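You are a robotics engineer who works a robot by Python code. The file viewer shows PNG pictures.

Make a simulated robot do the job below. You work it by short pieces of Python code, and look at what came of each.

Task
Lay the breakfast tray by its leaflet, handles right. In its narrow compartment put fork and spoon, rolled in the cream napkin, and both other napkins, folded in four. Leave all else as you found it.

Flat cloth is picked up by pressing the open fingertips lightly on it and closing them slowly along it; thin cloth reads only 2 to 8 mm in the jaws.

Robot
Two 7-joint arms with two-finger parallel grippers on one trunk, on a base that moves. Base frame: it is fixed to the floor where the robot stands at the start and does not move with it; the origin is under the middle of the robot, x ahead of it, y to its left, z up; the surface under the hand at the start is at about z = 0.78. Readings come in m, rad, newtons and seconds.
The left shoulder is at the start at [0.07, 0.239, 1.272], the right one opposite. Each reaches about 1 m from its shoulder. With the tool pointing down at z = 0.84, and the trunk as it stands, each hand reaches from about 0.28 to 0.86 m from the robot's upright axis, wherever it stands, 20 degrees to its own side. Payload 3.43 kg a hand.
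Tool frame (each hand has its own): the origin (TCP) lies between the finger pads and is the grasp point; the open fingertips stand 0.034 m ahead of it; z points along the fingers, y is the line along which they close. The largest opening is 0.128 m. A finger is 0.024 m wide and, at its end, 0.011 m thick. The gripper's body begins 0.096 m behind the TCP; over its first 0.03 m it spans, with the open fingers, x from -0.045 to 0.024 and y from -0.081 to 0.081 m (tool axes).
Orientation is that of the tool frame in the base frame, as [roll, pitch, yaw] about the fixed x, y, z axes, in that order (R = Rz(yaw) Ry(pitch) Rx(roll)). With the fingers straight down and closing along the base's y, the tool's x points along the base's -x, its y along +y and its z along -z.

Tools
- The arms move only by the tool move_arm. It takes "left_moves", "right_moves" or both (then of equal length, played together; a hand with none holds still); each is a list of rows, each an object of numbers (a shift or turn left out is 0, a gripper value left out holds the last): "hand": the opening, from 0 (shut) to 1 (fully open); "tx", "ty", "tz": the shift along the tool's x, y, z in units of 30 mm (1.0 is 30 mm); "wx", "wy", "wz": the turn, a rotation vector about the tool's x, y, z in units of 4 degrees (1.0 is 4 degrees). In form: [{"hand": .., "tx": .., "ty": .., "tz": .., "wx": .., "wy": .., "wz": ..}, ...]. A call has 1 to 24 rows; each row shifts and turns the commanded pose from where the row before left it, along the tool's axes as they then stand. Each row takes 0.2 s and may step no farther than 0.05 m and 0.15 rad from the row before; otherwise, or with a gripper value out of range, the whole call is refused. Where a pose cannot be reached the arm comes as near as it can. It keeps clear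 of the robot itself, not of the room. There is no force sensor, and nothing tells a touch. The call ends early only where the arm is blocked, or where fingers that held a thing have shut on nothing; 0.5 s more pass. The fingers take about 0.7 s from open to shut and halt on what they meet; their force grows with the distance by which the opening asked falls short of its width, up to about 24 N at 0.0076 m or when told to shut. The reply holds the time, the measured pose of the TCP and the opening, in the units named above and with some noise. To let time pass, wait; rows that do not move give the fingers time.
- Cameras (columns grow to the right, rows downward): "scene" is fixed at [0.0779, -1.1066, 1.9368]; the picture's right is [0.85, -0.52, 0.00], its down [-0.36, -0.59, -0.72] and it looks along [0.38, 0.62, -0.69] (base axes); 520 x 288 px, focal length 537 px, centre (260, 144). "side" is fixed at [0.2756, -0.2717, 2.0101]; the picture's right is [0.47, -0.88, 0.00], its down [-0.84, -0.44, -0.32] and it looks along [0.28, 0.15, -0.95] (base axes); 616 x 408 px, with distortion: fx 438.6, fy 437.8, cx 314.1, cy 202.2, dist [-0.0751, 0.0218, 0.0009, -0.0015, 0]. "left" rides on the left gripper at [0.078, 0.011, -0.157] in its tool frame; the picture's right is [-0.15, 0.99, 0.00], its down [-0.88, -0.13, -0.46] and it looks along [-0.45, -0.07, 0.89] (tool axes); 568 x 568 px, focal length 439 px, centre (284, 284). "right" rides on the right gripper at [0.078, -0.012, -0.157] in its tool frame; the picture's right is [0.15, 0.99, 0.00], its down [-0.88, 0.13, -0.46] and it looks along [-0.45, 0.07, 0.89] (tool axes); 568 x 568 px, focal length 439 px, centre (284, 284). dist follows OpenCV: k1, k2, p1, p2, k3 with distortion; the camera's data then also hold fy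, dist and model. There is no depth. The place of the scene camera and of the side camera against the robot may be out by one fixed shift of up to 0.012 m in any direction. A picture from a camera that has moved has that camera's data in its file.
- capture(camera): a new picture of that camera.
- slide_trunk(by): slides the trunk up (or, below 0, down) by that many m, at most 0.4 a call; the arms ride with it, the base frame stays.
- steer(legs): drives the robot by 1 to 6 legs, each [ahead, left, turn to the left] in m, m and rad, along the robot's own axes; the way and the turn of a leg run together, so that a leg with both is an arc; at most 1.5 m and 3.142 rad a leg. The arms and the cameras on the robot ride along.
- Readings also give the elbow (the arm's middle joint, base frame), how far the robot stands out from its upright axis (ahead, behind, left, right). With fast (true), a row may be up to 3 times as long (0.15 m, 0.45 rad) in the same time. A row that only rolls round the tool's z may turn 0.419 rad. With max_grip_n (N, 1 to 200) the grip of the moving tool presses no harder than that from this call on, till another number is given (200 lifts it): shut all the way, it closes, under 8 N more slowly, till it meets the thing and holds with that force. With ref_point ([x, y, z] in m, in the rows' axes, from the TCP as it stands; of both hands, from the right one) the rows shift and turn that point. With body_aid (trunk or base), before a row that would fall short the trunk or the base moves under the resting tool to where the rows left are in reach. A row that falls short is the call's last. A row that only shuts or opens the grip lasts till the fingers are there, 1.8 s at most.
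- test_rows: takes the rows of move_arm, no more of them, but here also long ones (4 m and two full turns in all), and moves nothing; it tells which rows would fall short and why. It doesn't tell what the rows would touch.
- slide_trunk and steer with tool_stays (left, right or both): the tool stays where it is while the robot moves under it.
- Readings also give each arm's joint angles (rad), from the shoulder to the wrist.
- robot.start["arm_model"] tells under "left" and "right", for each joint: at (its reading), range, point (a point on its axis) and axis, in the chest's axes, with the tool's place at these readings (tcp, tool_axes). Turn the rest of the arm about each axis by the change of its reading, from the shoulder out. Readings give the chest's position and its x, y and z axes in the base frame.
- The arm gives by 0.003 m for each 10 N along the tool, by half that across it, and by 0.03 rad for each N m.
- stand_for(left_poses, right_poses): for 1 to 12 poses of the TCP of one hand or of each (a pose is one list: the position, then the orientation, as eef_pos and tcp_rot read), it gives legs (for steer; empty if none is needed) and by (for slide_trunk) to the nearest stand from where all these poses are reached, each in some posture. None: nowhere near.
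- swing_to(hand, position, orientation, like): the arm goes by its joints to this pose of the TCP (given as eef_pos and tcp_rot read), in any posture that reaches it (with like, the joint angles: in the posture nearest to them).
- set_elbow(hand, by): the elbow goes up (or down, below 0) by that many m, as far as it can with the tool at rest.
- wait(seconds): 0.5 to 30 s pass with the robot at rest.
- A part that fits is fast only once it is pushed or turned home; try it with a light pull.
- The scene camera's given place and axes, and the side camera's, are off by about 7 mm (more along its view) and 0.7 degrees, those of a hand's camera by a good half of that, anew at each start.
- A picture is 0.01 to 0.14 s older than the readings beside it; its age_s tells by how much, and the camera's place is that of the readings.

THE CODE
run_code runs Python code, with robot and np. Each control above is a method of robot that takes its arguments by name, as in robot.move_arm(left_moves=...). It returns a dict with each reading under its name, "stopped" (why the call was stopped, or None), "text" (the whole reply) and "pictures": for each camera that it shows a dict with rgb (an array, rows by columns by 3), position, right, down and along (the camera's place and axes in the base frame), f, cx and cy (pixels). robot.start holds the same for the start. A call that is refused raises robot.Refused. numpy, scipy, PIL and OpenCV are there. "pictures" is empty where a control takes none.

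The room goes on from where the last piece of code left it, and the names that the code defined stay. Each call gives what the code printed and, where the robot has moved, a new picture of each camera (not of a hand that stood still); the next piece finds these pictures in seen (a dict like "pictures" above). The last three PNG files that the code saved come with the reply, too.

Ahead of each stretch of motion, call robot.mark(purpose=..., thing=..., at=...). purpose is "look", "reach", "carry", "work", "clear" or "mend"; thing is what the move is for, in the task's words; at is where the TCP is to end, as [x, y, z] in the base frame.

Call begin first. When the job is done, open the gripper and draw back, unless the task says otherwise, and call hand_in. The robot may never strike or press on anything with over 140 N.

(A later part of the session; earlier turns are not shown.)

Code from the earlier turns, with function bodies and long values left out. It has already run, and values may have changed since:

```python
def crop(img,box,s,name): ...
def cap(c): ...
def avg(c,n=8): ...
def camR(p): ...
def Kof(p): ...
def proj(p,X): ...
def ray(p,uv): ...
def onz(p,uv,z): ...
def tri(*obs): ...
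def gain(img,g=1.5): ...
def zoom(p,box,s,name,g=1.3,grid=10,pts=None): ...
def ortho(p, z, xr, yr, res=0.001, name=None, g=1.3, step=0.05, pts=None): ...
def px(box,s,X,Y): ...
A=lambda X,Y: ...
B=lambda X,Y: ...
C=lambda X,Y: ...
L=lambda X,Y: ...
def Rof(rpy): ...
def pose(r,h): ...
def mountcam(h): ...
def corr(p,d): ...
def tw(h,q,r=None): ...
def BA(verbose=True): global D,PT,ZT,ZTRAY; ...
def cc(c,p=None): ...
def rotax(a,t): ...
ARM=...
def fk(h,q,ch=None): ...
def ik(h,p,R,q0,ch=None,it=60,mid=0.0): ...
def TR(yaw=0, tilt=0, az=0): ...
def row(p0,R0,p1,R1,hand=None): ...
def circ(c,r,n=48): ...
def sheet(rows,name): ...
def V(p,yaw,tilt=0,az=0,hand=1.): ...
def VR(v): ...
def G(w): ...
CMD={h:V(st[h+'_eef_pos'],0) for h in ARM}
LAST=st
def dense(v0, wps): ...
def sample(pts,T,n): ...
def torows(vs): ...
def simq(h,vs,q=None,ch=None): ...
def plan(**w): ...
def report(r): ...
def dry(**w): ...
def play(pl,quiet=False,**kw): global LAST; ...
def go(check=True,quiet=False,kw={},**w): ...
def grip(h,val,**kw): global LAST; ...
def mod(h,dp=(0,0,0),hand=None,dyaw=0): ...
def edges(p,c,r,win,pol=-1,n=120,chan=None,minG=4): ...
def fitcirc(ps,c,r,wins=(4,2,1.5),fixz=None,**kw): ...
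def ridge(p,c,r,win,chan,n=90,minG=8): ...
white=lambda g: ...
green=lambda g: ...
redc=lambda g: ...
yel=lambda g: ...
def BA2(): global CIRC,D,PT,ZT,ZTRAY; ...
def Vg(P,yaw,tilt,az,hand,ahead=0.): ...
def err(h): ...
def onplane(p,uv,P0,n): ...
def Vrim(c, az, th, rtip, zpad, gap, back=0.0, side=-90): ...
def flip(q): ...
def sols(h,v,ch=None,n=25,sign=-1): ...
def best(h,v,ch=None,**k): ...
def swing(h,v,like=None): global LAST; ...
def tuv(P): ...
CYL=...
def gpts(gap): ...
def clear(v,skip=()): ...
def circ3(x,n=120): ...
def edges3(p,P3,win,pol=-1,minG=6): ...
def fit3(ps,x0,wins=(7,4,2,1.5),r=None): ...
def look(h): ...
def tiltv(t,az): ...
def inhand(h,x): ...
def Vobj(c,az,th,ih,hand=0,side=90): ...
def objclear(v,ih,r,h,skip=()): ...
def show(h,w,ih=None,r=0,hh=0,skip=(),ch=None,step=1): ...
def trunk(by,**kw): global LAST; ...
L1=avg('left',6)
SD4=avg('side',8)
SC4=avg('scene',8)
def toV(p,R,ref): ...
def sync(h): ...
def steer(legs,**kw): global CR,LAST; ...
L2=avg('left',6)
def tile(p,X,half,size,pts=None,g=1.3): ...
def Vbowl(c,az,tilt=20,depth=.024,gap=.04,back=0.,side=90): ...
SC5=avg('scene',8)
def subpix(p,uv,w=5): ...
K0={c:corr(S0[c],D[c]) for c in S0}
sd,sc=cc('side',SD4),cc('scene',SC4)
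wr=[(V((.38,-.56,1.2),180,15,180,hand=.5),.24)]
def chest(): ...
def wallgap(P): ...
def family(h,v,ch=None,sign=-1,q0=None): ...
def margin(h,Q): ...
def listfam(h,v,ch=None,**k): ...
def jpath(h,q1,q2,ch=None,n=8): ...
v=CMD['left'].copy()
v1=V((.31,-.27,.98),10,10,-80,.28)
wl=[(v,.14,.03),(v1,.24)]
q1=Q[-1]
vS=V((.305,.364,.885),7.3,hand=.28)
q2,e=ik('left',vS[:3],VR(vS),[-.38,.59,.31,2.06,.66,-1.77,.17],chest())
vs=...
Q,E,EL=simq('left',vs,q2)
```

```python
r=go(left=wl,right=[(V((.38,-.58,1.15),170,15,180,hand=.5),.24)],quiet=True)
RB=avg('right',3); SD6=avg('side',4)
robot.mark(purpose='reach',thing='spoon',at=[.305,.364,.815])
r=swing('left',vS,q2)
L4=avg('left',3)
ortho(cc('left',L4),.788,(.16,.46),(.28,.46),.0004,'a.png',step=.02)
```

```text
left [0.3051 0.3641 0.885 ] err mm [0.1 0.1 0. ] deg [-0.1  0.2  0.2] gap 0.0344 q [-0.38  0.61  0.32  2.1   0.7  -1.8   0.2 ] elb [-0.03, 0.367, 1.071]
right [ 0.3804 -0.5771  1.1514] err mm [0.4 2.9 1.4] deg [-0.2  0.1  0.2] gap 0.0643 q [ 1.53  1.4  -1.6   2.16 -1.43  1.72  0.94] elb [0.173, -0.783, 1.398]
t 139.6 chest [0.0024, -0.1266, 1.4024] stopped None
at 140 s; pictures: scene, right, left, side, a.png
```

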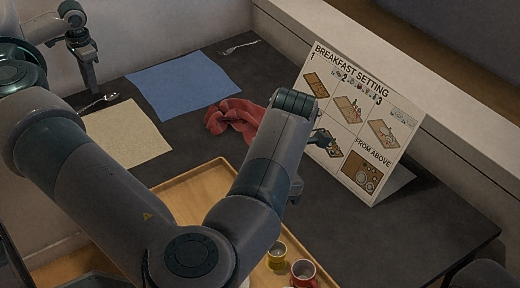

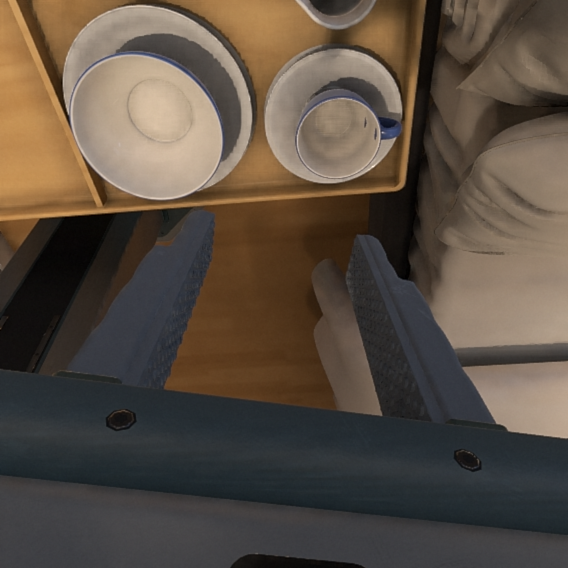

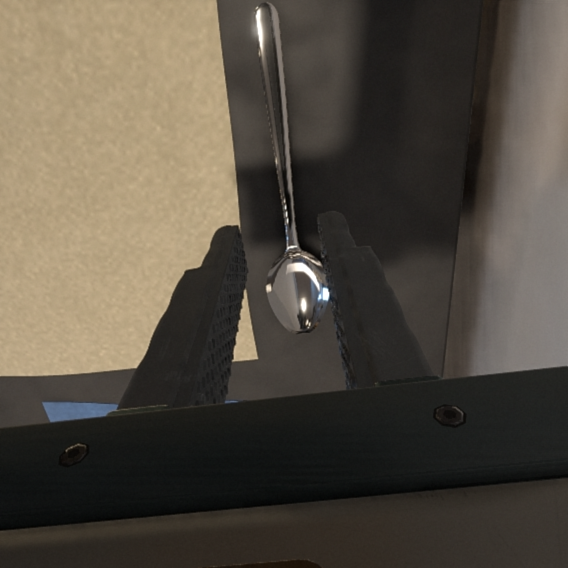

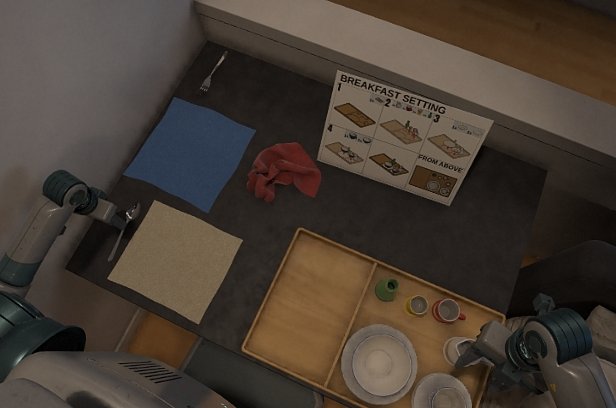

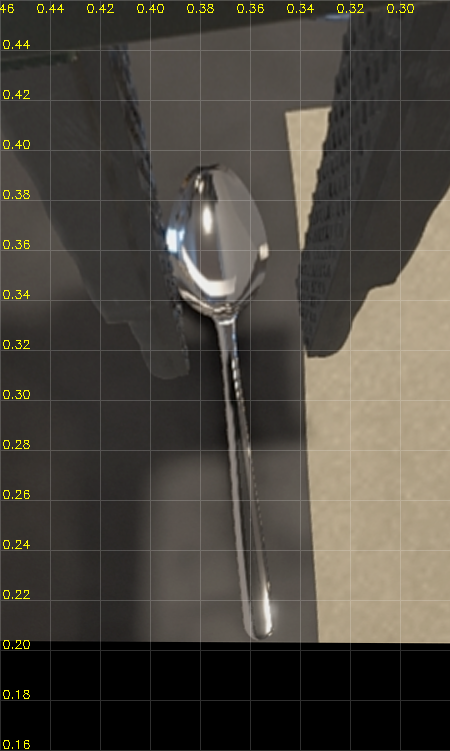

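```python
print(tri((cc('left',L4),(292.5,246)),(sc,px((58,68),6.94,310,215)),(sd,px((85,192),6.58,280,195))))
r=go(check=False,left=[(V((.305,.3665,.835),6.5,hand=.24),.12),(V((.305,.3665,.8155),6.5,hand=.24),.06)])
r=grip('left',0); assert .003<r['left_finger_gap']<.014
robot.mark(purpose='carry',thing='spoon',at=[.296,.138,.818])
w=[(V((.305,.36,.855),6.5,hand=0),.12,.025),(V((.297,.138,.855),3,hand=0),.22,.025),(V((.297,.138,.828),3,hand=0),.1),(V((.297,.138,.8175),3,hand=0),.04)]
Q,E,EL=simq('left',plan(left=w)['left']); assert wallgap(EL).min()>.09
r=go(left=w)
L5=avg('left',3)
ortho(cc('left',L5),.788,(.14,.46),(.0,.24),.0004,'a.png',step=.02)
```

```text
(array([0.32841324, 0.36937154, 0.79518703]), [array([-1. ,  0.6]), array([-0.6,  0.3]), array([ 0.1, -0.7])])
left [0.305  0.3663 0.8161] err mm [ 0.  -0.2  0.6] deg [0.3 0.2 0. ] gap 0.0315 q [-0.38  0.57  0.24  1.94  0.61 -1.63  0.13] elb [-0.034, 0.351, 1.06]
right [ 0.3804 -0.5771  1.1514] err mm [0.4 2.9 1.4] deg [-0.2  0.1  0.2] gap 0.0643 q [ 1.53  1.4  -1.6   2.16 -1.43  1.72  0.94] elb [0.173, -0.783, 1.398]
t 140.8 chest [0.0024, -0.1267, 1.4024] stopped None
gap 0.0059 None
left [0.2975 0.1378 0.8184] err mm [ 0.5 -0.2  0.9] deg [-0.1 -0.   0.2] gap 0.0059 q [-0.3   0.33 -0.19  2.19  0.26 -1.81  0.4 ] elb [-0.022, 0.245, 1.004]
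right [ 0.3805 -0.5776  1.1512] err mm [0.5 2.4 1.2] deg [-0.2  0.1  0.2] gap 0.0643 q [ 1.53  1.4  -1.6   2.16 -1.43  1.72  0.94] elb [0.173, -0.783, 1.398]
t 143.5 chest [0.0024, -0.1275, 1.4021] stopped None
at 144 s; pictures: scene, left, side, a.png
```

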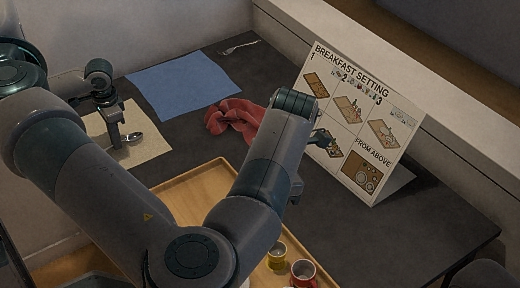

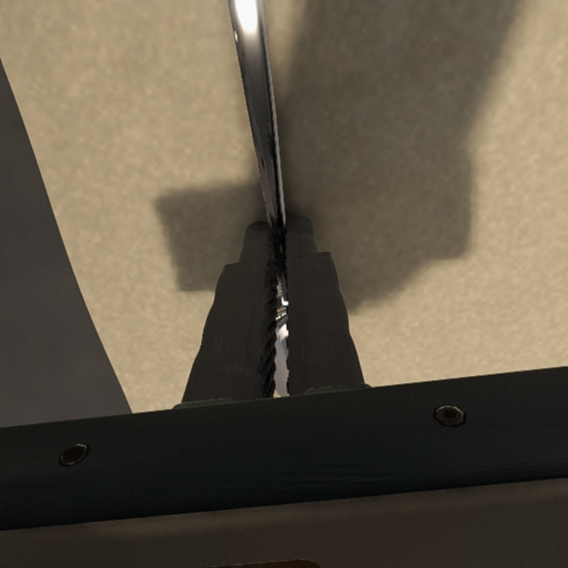

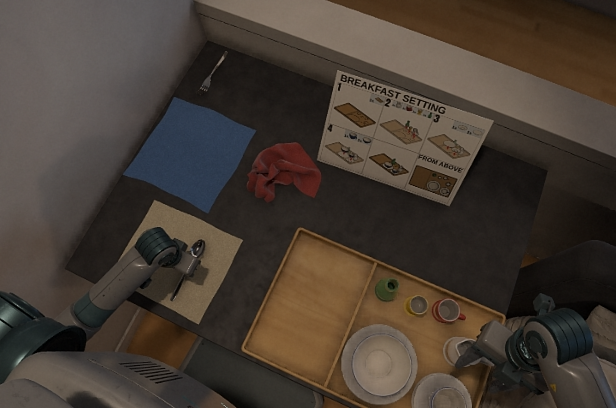

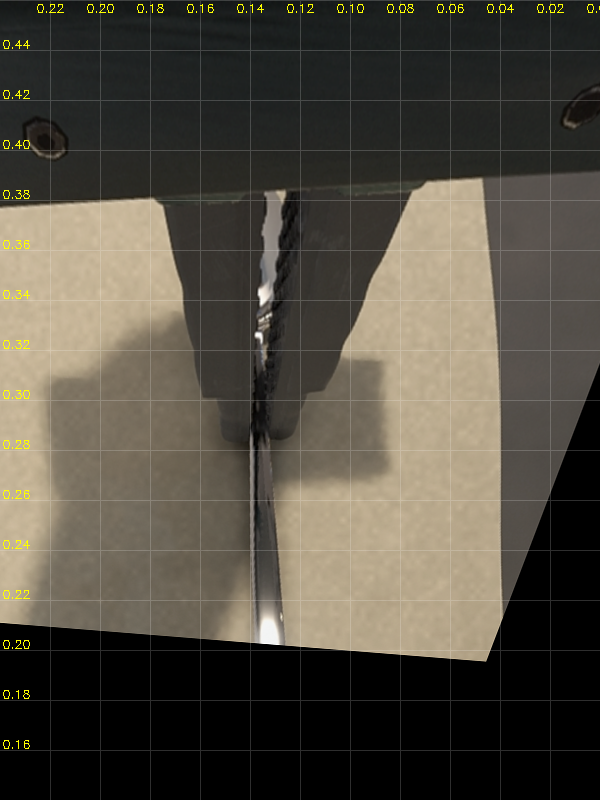

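```python
robot.mark(purpose='clear',thing='spoon',at=[.32,.15,.9])
r=grip('left',G(.026))
def Vtip(P,yaw,tilt,az,gap,back=0.):
    v=V(P,yaw,tilt,az,G(gap)); v[:3]-=VR(v)[:,2]*(.034+back); return v
def simseq(h,v0,q0,ch,w,step=2,pr=True):
    vs=sample(*dense(v0,w),max(2,int(np.ceil(dense(v0,w)[1][-1]/.2)))); Q,E,EL=simq(h,vs,q0,ch)
    if pr:
        for i in list(range(0,len(vs)-1,step))+[len(vs)-1]: print(vs[i][:3].round(2),Q[i].round(2),round(E[i],3),'elb',EL[i].round(2),'wall',wallgap(EL[i]).round(2))
    return vs[-1],Q[-1],E.max(),wallgap(EL).min()
dz=-.19; FP=np.array([.886,.426,.789]); TF=38
vh=Vtip(FP,5.5,TF,5.5,.03,.075)
w1=[(mod('left',(0,0,.06)),.15,.03),(vh+np.array([0,0,-dz,0,0,0,0]),.24)]
v,q,_,_=simseq('left',CMD['left'],LAST['left_joint angles'],chest(),w1,4)
ch2=chest()+[0,0,dz]
v,q,_,_=simseq('left',vh,q,ch2,[(Vtip(FP,5.5,TF,5.5,.03),.2),(Vtip(FP+[-.03,0,.06],5.5,TF,5.5,.0),.2)],4)
for sg in(-1,1):
  for up in(0,.15):
    print(sg,up); v_=v+np.array([0,0,up,0,0,0,0])
    simseq('left',v_,q,ch2+[0,0,up],[(Vtip((.62,.22,.92),sg*60,TF,sg*60,0),.24,.1),(Vtip((.40,.15,.88),sg*120,TF,sg*120,0),.24,.1),(Vtip((.30,.138,.85),sg*180+3,TF,sg*180+3,0),.24,.02),(Vtip((.30,.138,.795),sg*180+3,TF,sg*180+3,0),.24)],4)
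```

```text
gap 0.0258 None
[0.3  0.14 0.82] [-0.3   0.33 -0.19  2.18  0.26 -1.81  0.4 ] 0.0 elb [-0.02  0.24  1.  ] wall 0.23
[0.39 0.19 0.91] [-0.09  0.42 -0.1   2.26  0.41 -1.97  0.42] 0.0 elb [0.07 0.29 1.01] wall 0.19
[0.54 0.27 0.97] [ 0.19  0.5  -0.02  1.98  0.48 -1.81  0.28] 0.0 elb [0.17 0.32 1.04] wall 0.17
[0.7  0.36 1.02] [ 0.5   0.54 -0.02  1.56  0.49 -1.54  0.09] 0.0 elb [0.27 0.33 1.1 ] wall 0.16
[0.82 0.42 1.06] [ 0.8   0.52 -0.05  1.09  0.49 -1.25 -0.11] 0.0 elb [0.36 0.33 1.17] wall 0.17
[0.82 0.42 0.87] [ 0.8   0.52 -0.05  1.09  0.49 -1.25 -0.11] 0.0 elb [0.36 0.33 0.98] wall 0.17
[0.84 0.42 0.88] [ 0.85  0.51 -0.07  0.99  0.49 -1.21 -0.14] 0.0 elb [0.37 0.32 0.99] wall 0.18
-1 0
[0.84 0.42 0.88] [ 0.85  0.51 -0.07  0.99  0.49 -1.21 -0.14] 0.0 elb [0.37 0.32 0.99] wall 0.18
[0.72 0.33 0.91] [ 0.67  0.62 -0.05  1.46  0.86 -1.62 -0.42] 0.0 elb [0.31 0.36 0.96] wall 0.14
[0.61 0.25 0.94] [ 0.53  0.67  0.    1.75  1.23 -1.82 -0.69] 0.0 elb [0.27 0.38 0.94] wall 0.11
[0.5  0.2  0.92] [ 0.44  0.71 -0.04  1.92  1.49 -1.98 -0.98] 0.0 elb [0.24 0.39 0.93] wall 0.1
[0.41 0.17 0.9 ] [ 0.42  0.83 -0.28  2.05  1.69 -1.99 -1.31] 0.0 elb [0.22 0.42 0.96] wall 0.07
[0.35 0.15 0.89] [ 0.62  0.9  -0.71  2.14  1.75 -1.99 -1.63] 0.0 elb [0.25 0.43 1.  ] wall 0.06
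[0.32 0.14 0.82] [ 0.66  0.86 -0.99  2.09  1.64 -1.96 -1.9 ] 0.0 elb [0.27 0.42 0.99] wall 0.07
-1 0.15
[0.84 0.42 1.03] [ 0.85  0.51 -0.07  0.99  0.49 -1.21 -0.14] 0.0 elb [0.37 0.32 1.14] wall 0.18
[0.72 0.33 0.99] [ 0.58  0.59 -0.06  1.38  0.84 -1.47 -0.49] 0.0 elb [0.29 0.35 1.08] wall 0.14
[0.61 0.25 0.95] [ 0.36  0.64 -0.06  1.61  1.15 -1.56 -0.88] 0.0 elb [0.22 0.37 1.05] wall 0.12
[0.5  0.2  0.92] [ 0.25  0.7  -0.16  1.75  1.33 -1.71 -1.26] 0.0 elb [0.18 0.39 1.05] wall 0.1
[0.41 0.17 0.9 ] [ 0.23  0.73 -0.32  1.85  1.39 -1.85 -1.62] 0.0 elb [0.17 0.39 1.05] wall 0.09
[0.35 0.15 0.89] [ 0.32  0.73 -0.6   1.92  1.34 -1.99 -1.95] 0.0 elb [0.2  0.39 1.06] wall 0.1
[0.32 0.14 0.82] [ 0.39  0.7  -0.89  1.79  1.26 -1.93 -2.21] 0.0 elb [0.22 0.37 1.05] wall 0.12
1 0
[0.84 0.42 0.88] [ 0.85  0.51 -0.07  0.99  0.49 -1.21 -0.14] 0.0 elb [0.37 0.32 0.99] wall 0.18
[0.71 0.3  0.92] [ 0.64  0.37 -0.12  1.72  0.04 -1.86  0.64] 0.0 elb [0.33 0.26 0.91] wall 0.23
[0.58 0.2  0.94] [ 0.57 -0.29  0.16  2.01 -0.99 -1.99  0.49] 0.0 elb [ 0.32 -0.    0.88] wall 0.5
[0.47 0.15 0.92] [ 0.39 -0.38  0.11  2.09 -1.27 -1.99  0.92] 0.06 elb [ 0.25 -0.04  0.86] wall 0.53
[0.4  0.14 0.9 ] [ 0.27 -0.38  0.2   2.14 -1.33 -1.99  1.35] 0.131 elb [ 0.21 -0.04  0.84] wall 0.53
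[0.35 0.14 0.88] [ 0.93 -0.38  1.15  2.04 -1.72 -1.99  1.26] 0.156 elb [ 0.4  -0.02  0.98] wall 0.52
[0.32 0.14 0.82] [ 0.94 -0.38  1.4   1.85 -1.68 -1.99  1.69] 0.133 elb [ 0.4  -0.02  0.98] wall 0.52
1 0.15
[0.84 0.42 1.03] [ 0.85  0.51 -0.07  0.99  0.49 -1.21 -0.14] 0.0 elb [0.37 0.32 1.14] wall 0.18
[0.71 0.3  0.98] [ 0.52  0.33 -0.11  1.64 -0.   -1.67  0.65] 0.0 elb [0.3  0.25 1.03] wall 0.24
[0.58 0.2  0.94] [ 0.35  0.07 -0.18  1.85 -0.5  -1.99  1.1 ] 0.0 elb [0.24 0.14 0.97] wall 0.35
[0.47 0.16 0.92] [ 0.24 -0.34  0.1   1.9  -1.05 -1.99  1.25] 0.0 elb [ 0.2  -0.03  0.98] wall 0.51
[0.4  0.14 0.9 ] [ 0.14 -0.38  0.2   1.91 -1.05 -1.99  1.73] 0.057 elb [ 0.15 -0.04  0.97] wall 0.52
[0.35 0.14 0.88] [ 0.19 -0.38  0.48  1.81 -0.94 -1.99  2.14] 0.111 elb [ 0.17 -0.03  0.97] wall 0.52
[0.32 0.14 0.82] [ 0.43 -0.38  0.93  1.5  -1.06 -1.99  2.3 ] 0.087 elb [ 0.26 -0.02  1.  ] wall 0.51
at 144 s; pictures: scene, left, side
```

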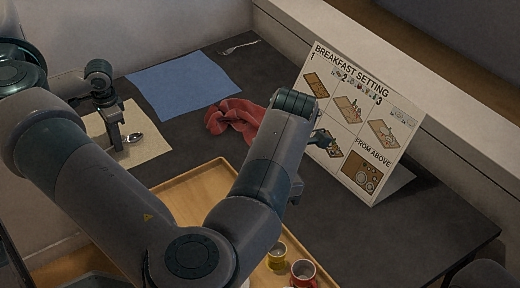

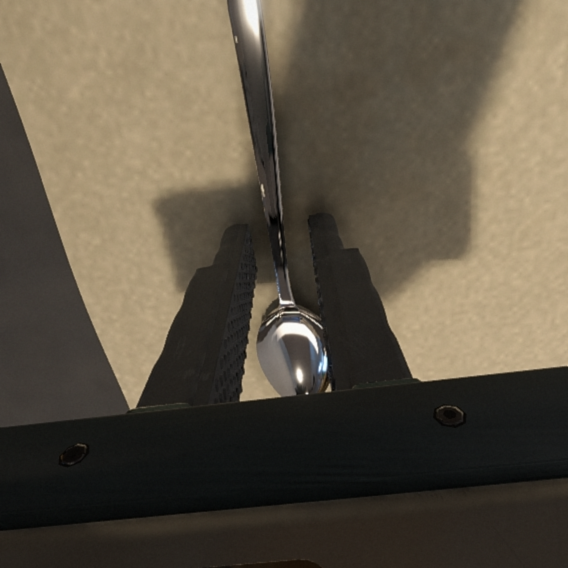

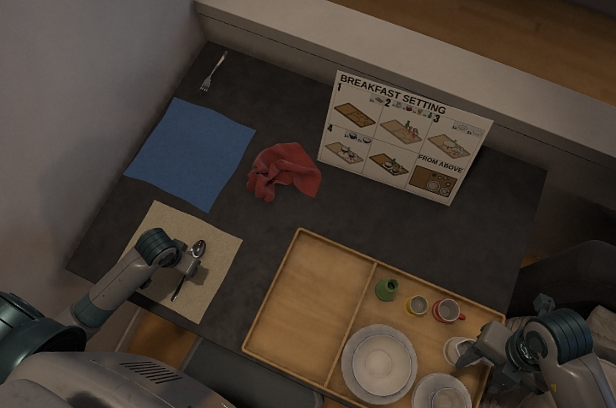

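```python
FP=np.array([.891,.4265,.7915])
print(simseq('left',vh,simseq('left',CMD['left'],LAST['left_joint angles'],chest(),w1,pr=False)[1],ch2,[(Vtip(FP,5.5,TF,5.5,.03),.2)],pr=False)[1:])
robot.mark(purpose='reach',thing='fork',at=[.87,.425,.818])
vh=Vtip(FP,5.5,TF,5.5,.03,.075)
w1=[(mod('left',(0,0,.06)),.15,.03),(vh+np.array([0,0,-dz,0,0,0,0]),.24)]
r=go(left=w1,right=[(V((.36,-.24,1.14),95,10,30,hand=.3),.24)])
r=trunk(dz)
L6=avg('left',3); SD7=avg('side',6); SC7=avg('scene',6)
ortho(cc('left',L6),.788,(.76,1.02),(.36,.50),.0004,'a.png',step=.02)
ortho(cc('side',SD7),.788,(.14,.46),(.0,.36),.0006,'b.png',step=.02,g=1.6)
```

```text
(array([ 0.97737391,  0.44733903, -0.09235003,  0.59817038,  0.48877686,
       -0.96164252, -0.26896683]), np.float64(8.038526106843233e-05), np.float64(0.17246770943617018))
right hand would fall short: row 9, 10, 11, 12, 13, 14, 15 (row 9: joint 4 at its end (1 is at the shoulder); short by 0.02 m and 0.087 rad; the last pose is in reach with the trunk moved by -0.2 m; with body_aid the robot looks for a place from which the rows are in reach)
Traceback (most recent call last):
  File "code63", line 7, in <module>
    r=go(left=w1,right=[(V((.36,-.24,1.14),95,10,30,hand=.3),.24)])
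  File "code10", line 69, in go
    if not t.startswith('every'): print(t); raise RuntimeError('not in reach')
                                            ^^^^^^^^^^^^^^^^^^^^^^^^^^^^^^^^^^
RuntimeError: not in reach
at 144 s; pictures: scene, side
```

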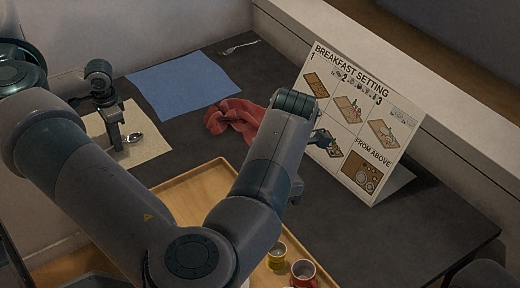

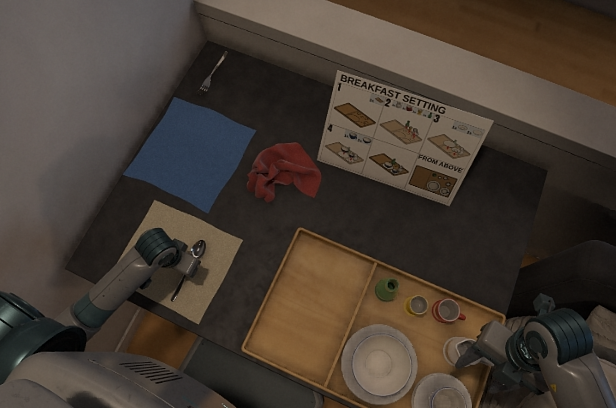

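```python
r=go(left=w1,right=[(V((.43,-.22,1.10),140,hand=.3),.24)])
r=trunk(dz)
L6=avg('left',3); SD7=avg('side',6); SC7=avg('scene',6)
ortho(cc('left',L6),.788,(.76,1.02),(.36,.50),.0004,'a.png',step=.02)
ortho(cc('side',SD7),.788,(.14,.46),(.0,.36),.0006,'b.png',step=.02,g=1.6)
```

```text
left [0.8241 0.4203 1.0672] err mm [-0.1  0.2 -0.2] deg [-0.   0.3  0.2] gap 0.0288 q [ 0.82  0.63 -0.26  1.1   0.63 -1.2   0.02] elb [0.348, 0.358, 1.185]
right [ 0.4298 -0.2179  1.0995] err mm [-0.2  2.1 -0.5] deg [ 0.   0.1 -0.1] gap 0.0374 q [ 1.44  0.53 -1.62  2.28 -1.74  1.55  2.44] elb [0.452, -0.556, 1.349]
t 149.0 chest [0.0059, -0.1249, 1.4017] stopped None
left [0.8236 0.4203 0.8781] err mm [-0.6  0.2  0.7] deg [-0.1  0.3  0.2] gap 0.0288 q [ 0.82  0.63 -0.26  1.1   0.64 -1.2   0.02] elb [0.349, 0.358, 0.995]
right [ 0.4294 -0.2189  0.9101] err mm [-0.6  1.1  0.1] deg [-0.1  0.1 -0.1] gap 0.0374 q [ 1.45  0.54 -1.63  2.28 -1.74  1.54  2.44] elb [0.452, -0.556, 1.163]
t 151.9 chest [0.0051, -0.125, 1.2115] stopped None
at 152 s; pictures: scene, right, left, side, a.png, b.png
```

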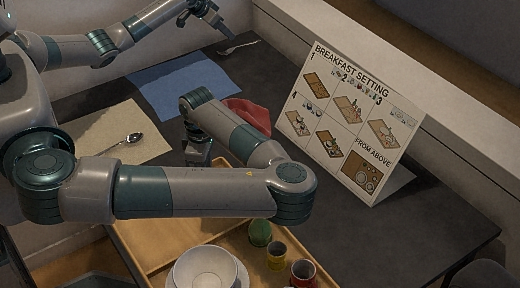

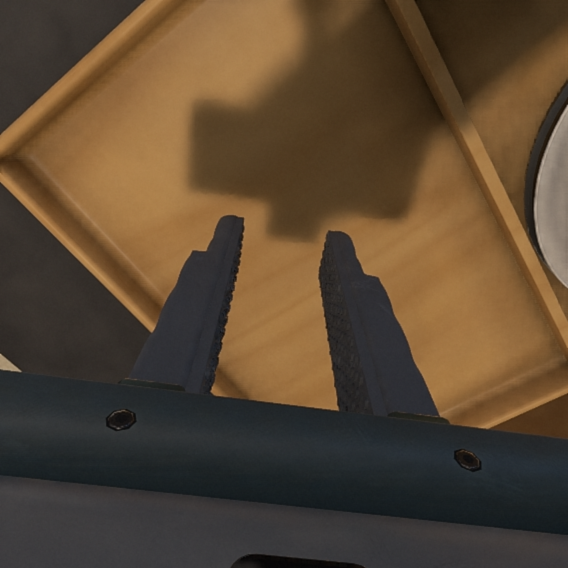

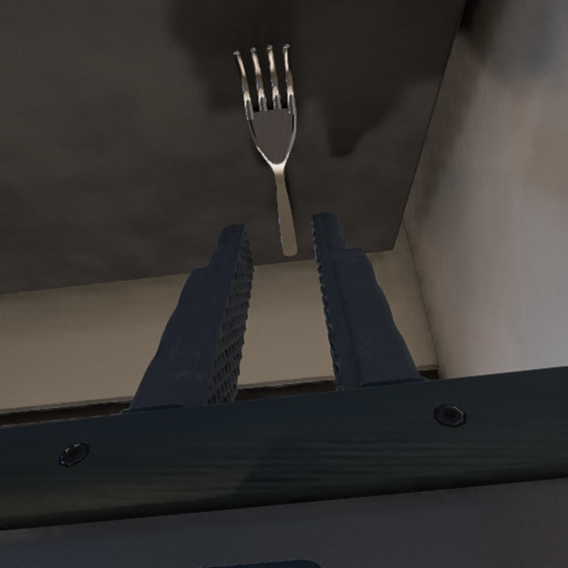

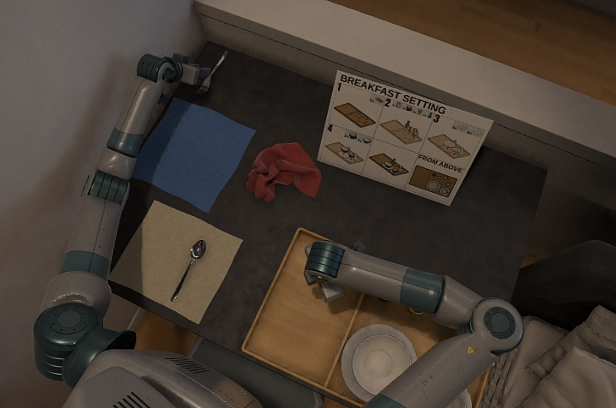

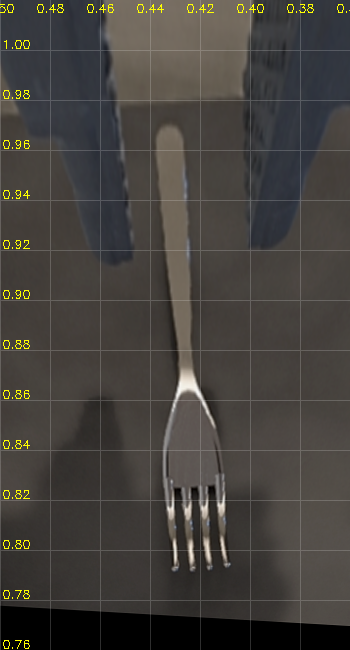

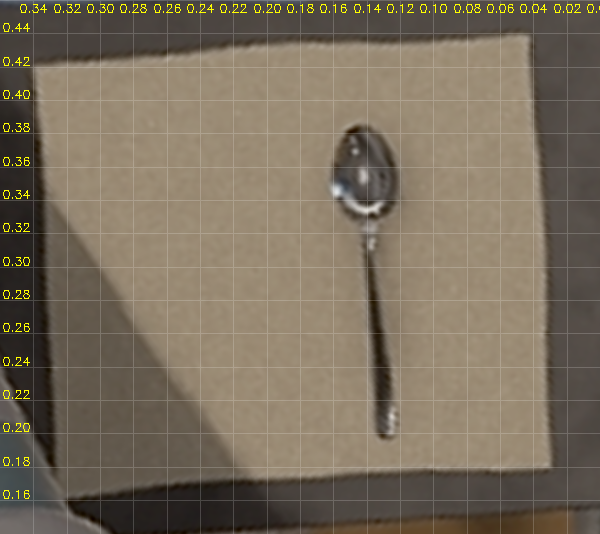

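```python
print(tri((cc('left',L6),(290,255.5)),(cc('left',L1),(450,323.5))))
sheet([[tile(cc('left',L2),np.array([.84,.421,.79]),50,500),tile(cc('left',L6),np.array([.85,.423,.79]),125,500),tile(cc('side',SD6),np.array([.88,.423,.79]),28,500,g=1.7)]],'a.png')
```

```text
(array([0.97767393, 0.43333906, 0.78374674]), [array([0.4, 0.2]), array([-0.2, -0.1])])
at 152 s; pictures: a.png
```

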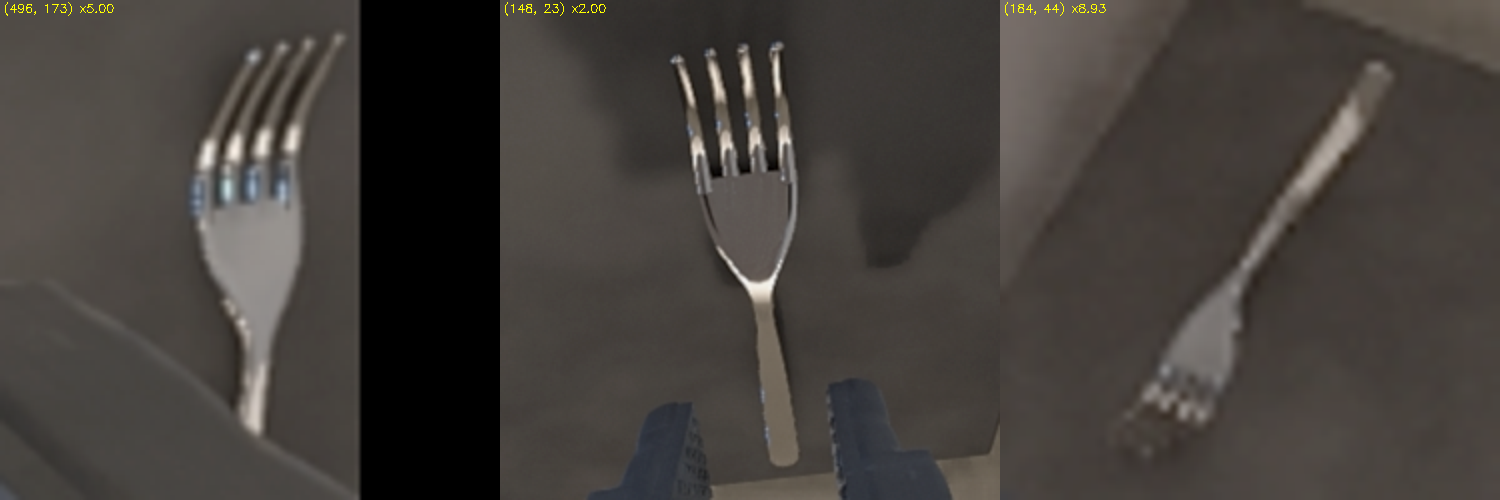

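```python
k2,k6=cc('left',L2),cc('left',L6); a2=lambda X,Y:px((496,173),5,X,Y); a6=lambda X,Y:px((148,23),2,X,Y)
t1=tri((k2,a2(253,55)),(k6,a6(177,60)));t2=tri((k2,a2(339,38)),(k6,a6(277,47))); rt=tri((k2,a2(243,205)),(k6,a6(245,175))); print(t1,t2,rt,sep='\n')
fe=np.array([.9777,.4333,.7837]); ft=(t1[0]+t2[0])/2; d=fe-ft; print(np.degrees(np.arctan2(d[1],d[0])),np.linalg.norm(d)); n=np.array([-d[1],d[0],0])
for q in[(258,300),(260,340),(257,370),(251,420)]: print(onplane(k2,a2(*q),fe,n).round(4))
for q in[(240,272),(275,222),(310,178),(345,125)]: print('side',onplane(cc('side',SD6),px((184,44),8.93,*q),fe,n).round(4))
```

```text
(array([0.78434826, 0.40924297, 0.79984908]), [array([0.7, 0.7]), array([-1.8, -2.9])])
(array([0.78243754, 0.42857433, 0.80085713]), [array([0.6, 0.6]), array([-1.5, -2.4])])
(array([0.82939683, 0.42178002, 0.78251002]), [array([0.8, 0.6]), array([-1.6, -2.1])])
4.235876888824528 0.19554970454964277
[0.8525 0.424  0.7892]
[0.863  0.4248 0.7912]
[0.8718 0.4255 0.7906]
[0.8869 0.4266 0.7892]
side [0.8693 0.4253 0.7911]
side [0.8954 0.4272 0.7883]
side [0.9207 0.4291 0.7832]
side [0.9481 0.4311 0.7817]
at 152 s; pictures: none, as the robot has not moved
```

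```python
e=err('left'); FP=np.array([.886,.4265,.7902])-e
r=go(left=[(Vtip(FP+[0,0,.012],4.3,TF,4.3,.028,.01),.12,.01),(Vtip(FP,4.3,TF,4.3,.028),.05)])
r=grip('left',0); assert .003<r['left_finger_gap']<.014
robot.mark(purpose='carry',thing='fork',at=[.32,.139,.83])
r=trunk(.17)
SP=np.array([.298,.1376,.804])
w=[(Vtip((.64,.25,.93),-55,TF,-55,0),.24,.1),(Vtip((.42,.16,.885),-120,TF,-120,0),.24,.1),(Vtip(SP+[0,0,.045],-176.5,TF,-176.5,0),.2,.02),(Vtip(SP+[0,0,.016],-176.5,TF,-176.5,0),.08)]
_,_,em,wg=simseq('left',CMD['left'],LAST['left_joint angles'],chest(),w,pr=False); print(em,wg); assert em<.002 and wg>.09
r=go(left=w)
L7=avg('left',3)
zoom(cc('left',L7),(150,0,420,400),2.5,'a.png',grid=20)
```

```text
left [0.8658 0.4245 0.8155] err mm [ 0.1 -0.2 -0.8] deg [-0.1 -0.2  0.2] gap 0.0288 q [ 0.94  0.52 -0.28  0.7   0.65 -0.96 -0.18] elb [0.391, 0.32, 1.014]
right [ 0.4294 -0.2186  0.9101] err mm [-0.6  1.4  0.1] deg [-0.1  0.1 -0.1] gap 0.0374 q [ 1.45  0.54 -1.63  2.28 -1.74  1.54  2.45] elb [0.452, -0.556, 1.163]
t 153.4 chest [0.0055, -0.1251, 1.2115] stopped None
gap 0.0063 None
left [0.8656 0.4251 0.9851] err mm [-0.1  0.4 -1.2] deg [-0.2 -0.1 -0.2] gap 0.0063 q [ 0.93  0.52 -0.28  0.7   0.66 -0.96 -0.19] elb [0.39, 0.321, 1.185]
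right [ 0.4302 -0.2181  1.0798] err mm [ 0.2  1.9 -0.2] deg [ 0.   0.1 -0.1] gap 0.0374 q [ 1.44  0.54 -1.64  2.28 -1.74  1.54  2.45] elb [0.452, -0.556, 1.333]
t 156.7 chest [0.0064, -0.1248, 1.3823] stopped None
0.00014411879307920717 0.06298763038159866
Traceback (most recent call last):
  File "code67", line 9, in <module>
    _,_,em,wg=simseq('left',CMD['left'],LAST['left_joint angles'],chest(),w,pr=False); print(em,wg); assert em<.002 and wg>.09
                                                                                                            ^^^^^^^^^^^^^^^^^^
AssertionError
at 157 s; pictures: scene, right, left, side
```

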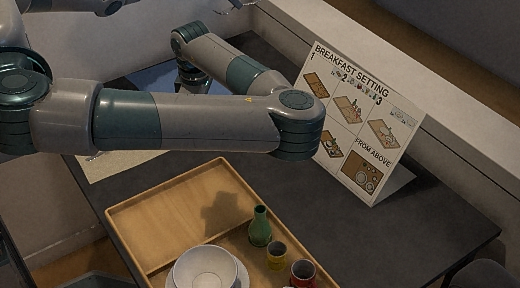

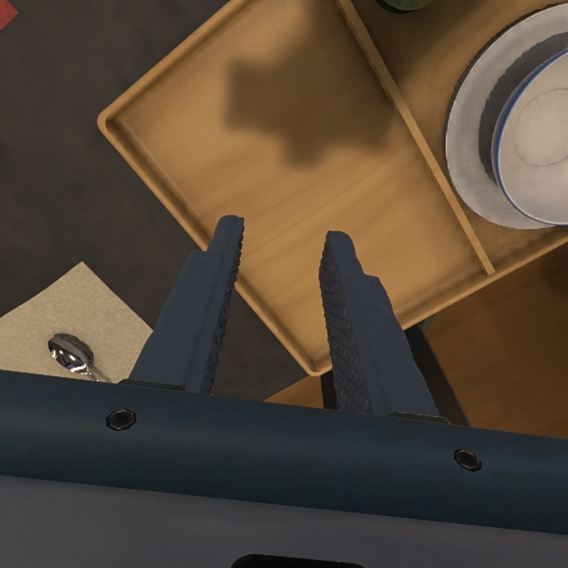

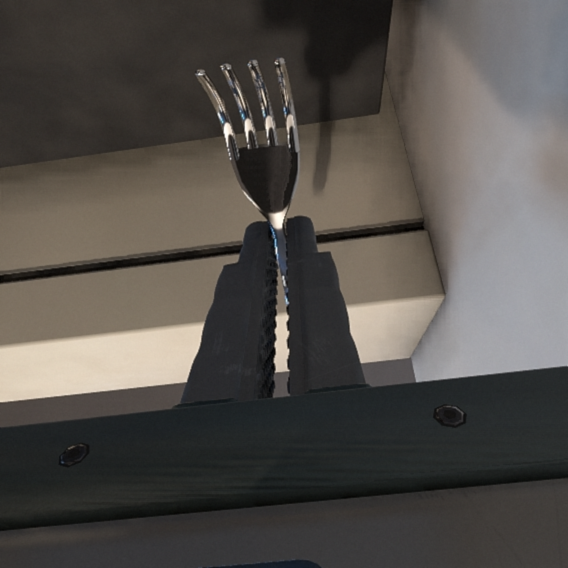

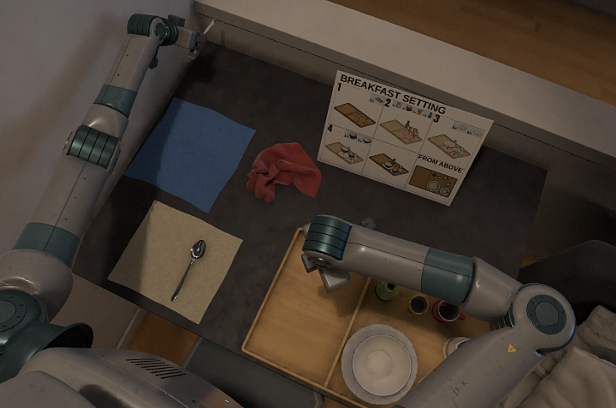

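```python
LF=avg('left',3)
print(tri((cc('left',LF),(425,221)),(K0['scene'],px((180,0),12,888,47)),(cc('left',L6),(436,371))))
print(tri((cc('left',LF),(380,113)),(K0['scene'],px((180,0),12,857,358)),(cc('left',L6),(393,249))))
for name,via in {'a':[((.72,.16,.93),-20),((.50,.06,.89),-110)],'b':[((.70,.12,.90),-15),((.46,.04,.87),-90)],'c':[((.66,.15,.88),-10),((.42,.08,.86),-80)],'d':[((.70,.20,.86),-30),((.45,.08,.85),-120)]}.items():
    w=[(Vtip(p_,a,TF,a,0),.24,.1) for p_,a in via]+[(Vtip(SP+[0,0,.04],-176.5,TF,-176.5,0),.2,.02),(Vtip(SP+[0,0,.016],-176.5,TF,-176.5,0),.08)]
    v,q,em,wg=simseq('left',CMD['left'],LAST['left_joint angles'],chest(),w,pr=False); print(name,q.round(2),round(em,4),round(wg,3))
```

```text
(array([1.01292687, 0.54127652, 0.87597367]), [array([-2.5,  0.6]), array([-0.1, -0.4]), array([ 1.1, -1.8])])
(array([0.98950556, 0.52004346, 0.77811813]), [array([-0.5, -1.7]), array([ 0.2, -0.3]), array([ 0.2, -0.1])])
a [ 0.46  0.75 -1.    1.82  1.33 -1.85 -2.15] 0.0001 0.096
b [ 0.5   0.77 -1.07  1.82  1.36 -1.8  -2.14] 0.0002 0.076
c [ 0.51  0.77 -1.08  1.82  1.36 -1.79 -2.14] 0.0001 0.042
d [ 0.45  0.75 -0.99  1.82  1.32 -1.86 -2.16] 0.0001 0.096
at 157 s; pictures: none, as the robot has not moved
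```

```python
for bx,bz in[(-.1,0),(-.15,0),(-.2,0),(-.2,.05),(-.15,.05)]:
    v0=CMD['left'].copy(); v0[:3]+=[bx,0,bz]
    w=[(Vtip(p_,a,TF,a,0),.24,.1) for p_,a in[((.72+bx,.2,.93),-30),((.46+bx/3,.10,.88),-115)]]+[(Vtip(SP+[0,0,.04],-176.5,TF,-176.5,0),.2,.02),(Vtip(SP,-176.5,TF,-176.5,0),.08)]
    v,q,em,wg=simseq('left',v0,LAST['left_joint angles'],chest()+[bx,0,bz],w,pr=False); print(bx,bz,q.round(2),round(em,4),round(wg,3))
# first fold and rolling poses from candidate stands
for bx,by,bz in[(-.2,0,0),(-.2,.05,0),(-.25,.05,-.05),(-.15,0,0)]:
    ch=chest()+[bx,by,bz]; print('stand',ch.round(2))
    for h,P in[('right',(.19,.05,.815)),('right',(.19,.20,.83)),('left',(.43,.06,.815)),('left',(.42,.2,.83))]:
        print(' ',h,P,best(h,V(P,90 if h=='right' else 0),ch,n=6,sign=1 if h=='right' else -1))
    for y in(.13,.22): print('  roll',y,best('left',V((.20,y,.795),-176,88,3),ch,n=6))
```

```text
-0.1 0 [ 0.6   0.61 -0.99  1.47  1.29 -1.9  -2.35] 0.0002 0.111
-0.15 0 [ 0.69  0.54 -1.01  1.28  1.28 -1.91 -2.45] 0.0001 0.115
-0.2 0 [ 0.79  0.45 -1.03  1.05  1.25 -1.91 -2.57] 0.0001 0.118
-0.2 0.05 [ 0.78  0.38 -1.06  0.86  1.2  -1.81 -2.69] 0.0001 0.128
-0.15 0.05 [ 0.68  0.48 -1.05  1.13  1.23 -1.82 -2.55] 0.0001 0.126
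stand [-0.19 -0.12  1.38]
  right (0.19, 0.05, 0.815) None
  right (0.19, 0.2, 0.83) None
  left (0.43, 0.06, 0.815) (array([ 1.1 ,  0.47, -1.69,  1.3 ,  1.23, -1.15,  0.92]), np.float64(0.86), array([0.22, 0.28, 1.2 ]))
  left (0.42, 0.2, 0.83) (array([ 0.78,  0.67, -1.09,  1.36,  1.  , -1.39,  0.59]), np.float64(0.62), array([0.13, 0.36, 1.14]))
  roll 0.13 (array([ 0.13,  0.68, -1.53,  1.59, -1.41, -1.47, -0.9 ]), np.float64(0.54), array([-0.08,  0.36,  1.03]))
  roll 0.22 (array([-0.26,  0.71, -0.88,  1.56, -1.73, -1.07, -0.73]), np.float64(0.9), array([-0.19,  0.38,  1.05]))
stand [-0.19 -0.07  1.38]
  right (0.19, 0.05, 0.815) (array([ 0.55, -0.01, -1.3 ,  1.59, -2.61,  1.74,  2.93]), np.float64(0.07), array([ 0.1 , -0.28,  1.02]))
  right (0.19, 0.2, 0.83) None
  left (0.43, 0.06, 0.815) (array([ 1.04,  0.39, -1.58,  1.27,  1.15, -1.23,  0.95]), np.float64(0.77), array([0.22, 0.3 , 1.18]))
  left (0.42, 0.2, 0.83) (array([ 0.94,  0.64, -1.38,  1.38,  1.11, -1.28,  0.76]), np.float64(0.72), array([0.17, 0.4 , 1.17]))
  roll 0.13 (array([-0.49,  0.12, -0.28,  1.58, -2.45, -0.58, -0.61]), np.float64(0.41), array([-0.3 ,  0.21,  0.99]))
  roll 0.22 (array([ 0.17,  0.75, -1.59,  1.58, -1.38, -1.49, -0.82]), np.float64(0.51), array([-0.07,  0.43,  1.05]))
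stand [-0.24 -0.07  1.33]
  right (0.19, 0.05, 0.815) (array([ 0.71, -0.01, -1.31,  1.58, -2.45,  1.76,  2.95]), np.float64(0.05), array([ 0.11, -0.28,  1.01]))
  right (0.19, 0.2, 0.83) (array([ 0.78, -0.38, -1.34,  1.12, -2.47,  1.66,  2.93]), np.float64(0.03), array([ 0.1 , -0.13,  1.06]))
  left (0.43, 0.06, 0.815) (array([ 1.19,  0.34, -1.69,  1.16,  1.33, -1.21,  0.88]), np.float64(0.75), array([0.21, 0.28, 1.18]))
  left (0.42, 0.2, 0.83) (array([ 0.8 ,  0.49, -0.86,  1.28,  0.86, -1.6 ,  0.53]), np.float64(0.41), array([0.12, 0.35, 1.08]))
  roll 0.13 (array([ 0.04,  0.62, -1.24,  1.73, -1.42, -1.26, -1.13]), np.float64(0.75), array([-0.15,  0.39,  0.97]))
  roll 0.22 (array([ 0.22,  0.81, -1.51,  1.73, -1.32, -1.4 , -0.93]), np.float64(0.61), array([-0.11,  0.45,  1.02]))
stand [-0.14 -0.12  1.38]
  right (0.19, 0.05, 0.815) None
  right (0.19, 0.2, 0.83) None
  left (0.43, 0.06, 0.815) (array([ 0.93,  0.55, -1.48,  1.49,  1.04, -1.3 ,  0.99]), np.float64(0.71), array([0.23, 0.31, 1.16]))
  left (0.42, 0.2, 0.83) (array([ 0.84,  0.79, -1.3 ,  1.55,  1.07, -1.29,  0.76]), np.float64(0.71), array([0.17, 0.4 , 1.17]))
  roll 0.13 (array([-0.28,  0.61, -1.  ,  1.61, -1.74, -1.18, -0.89]), np.float64(0.83), array([-0.16,  0.34,  1.03]))
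  roll 0.22 (array([-0.42,  0.67, -0.73,  1.58, -1.88, -1.03, -0.68]), np.float64(0.73), array([-0.2 ,  0.36,  1.05]))
at 157 s; pictures: none, as the robot has not moved
```

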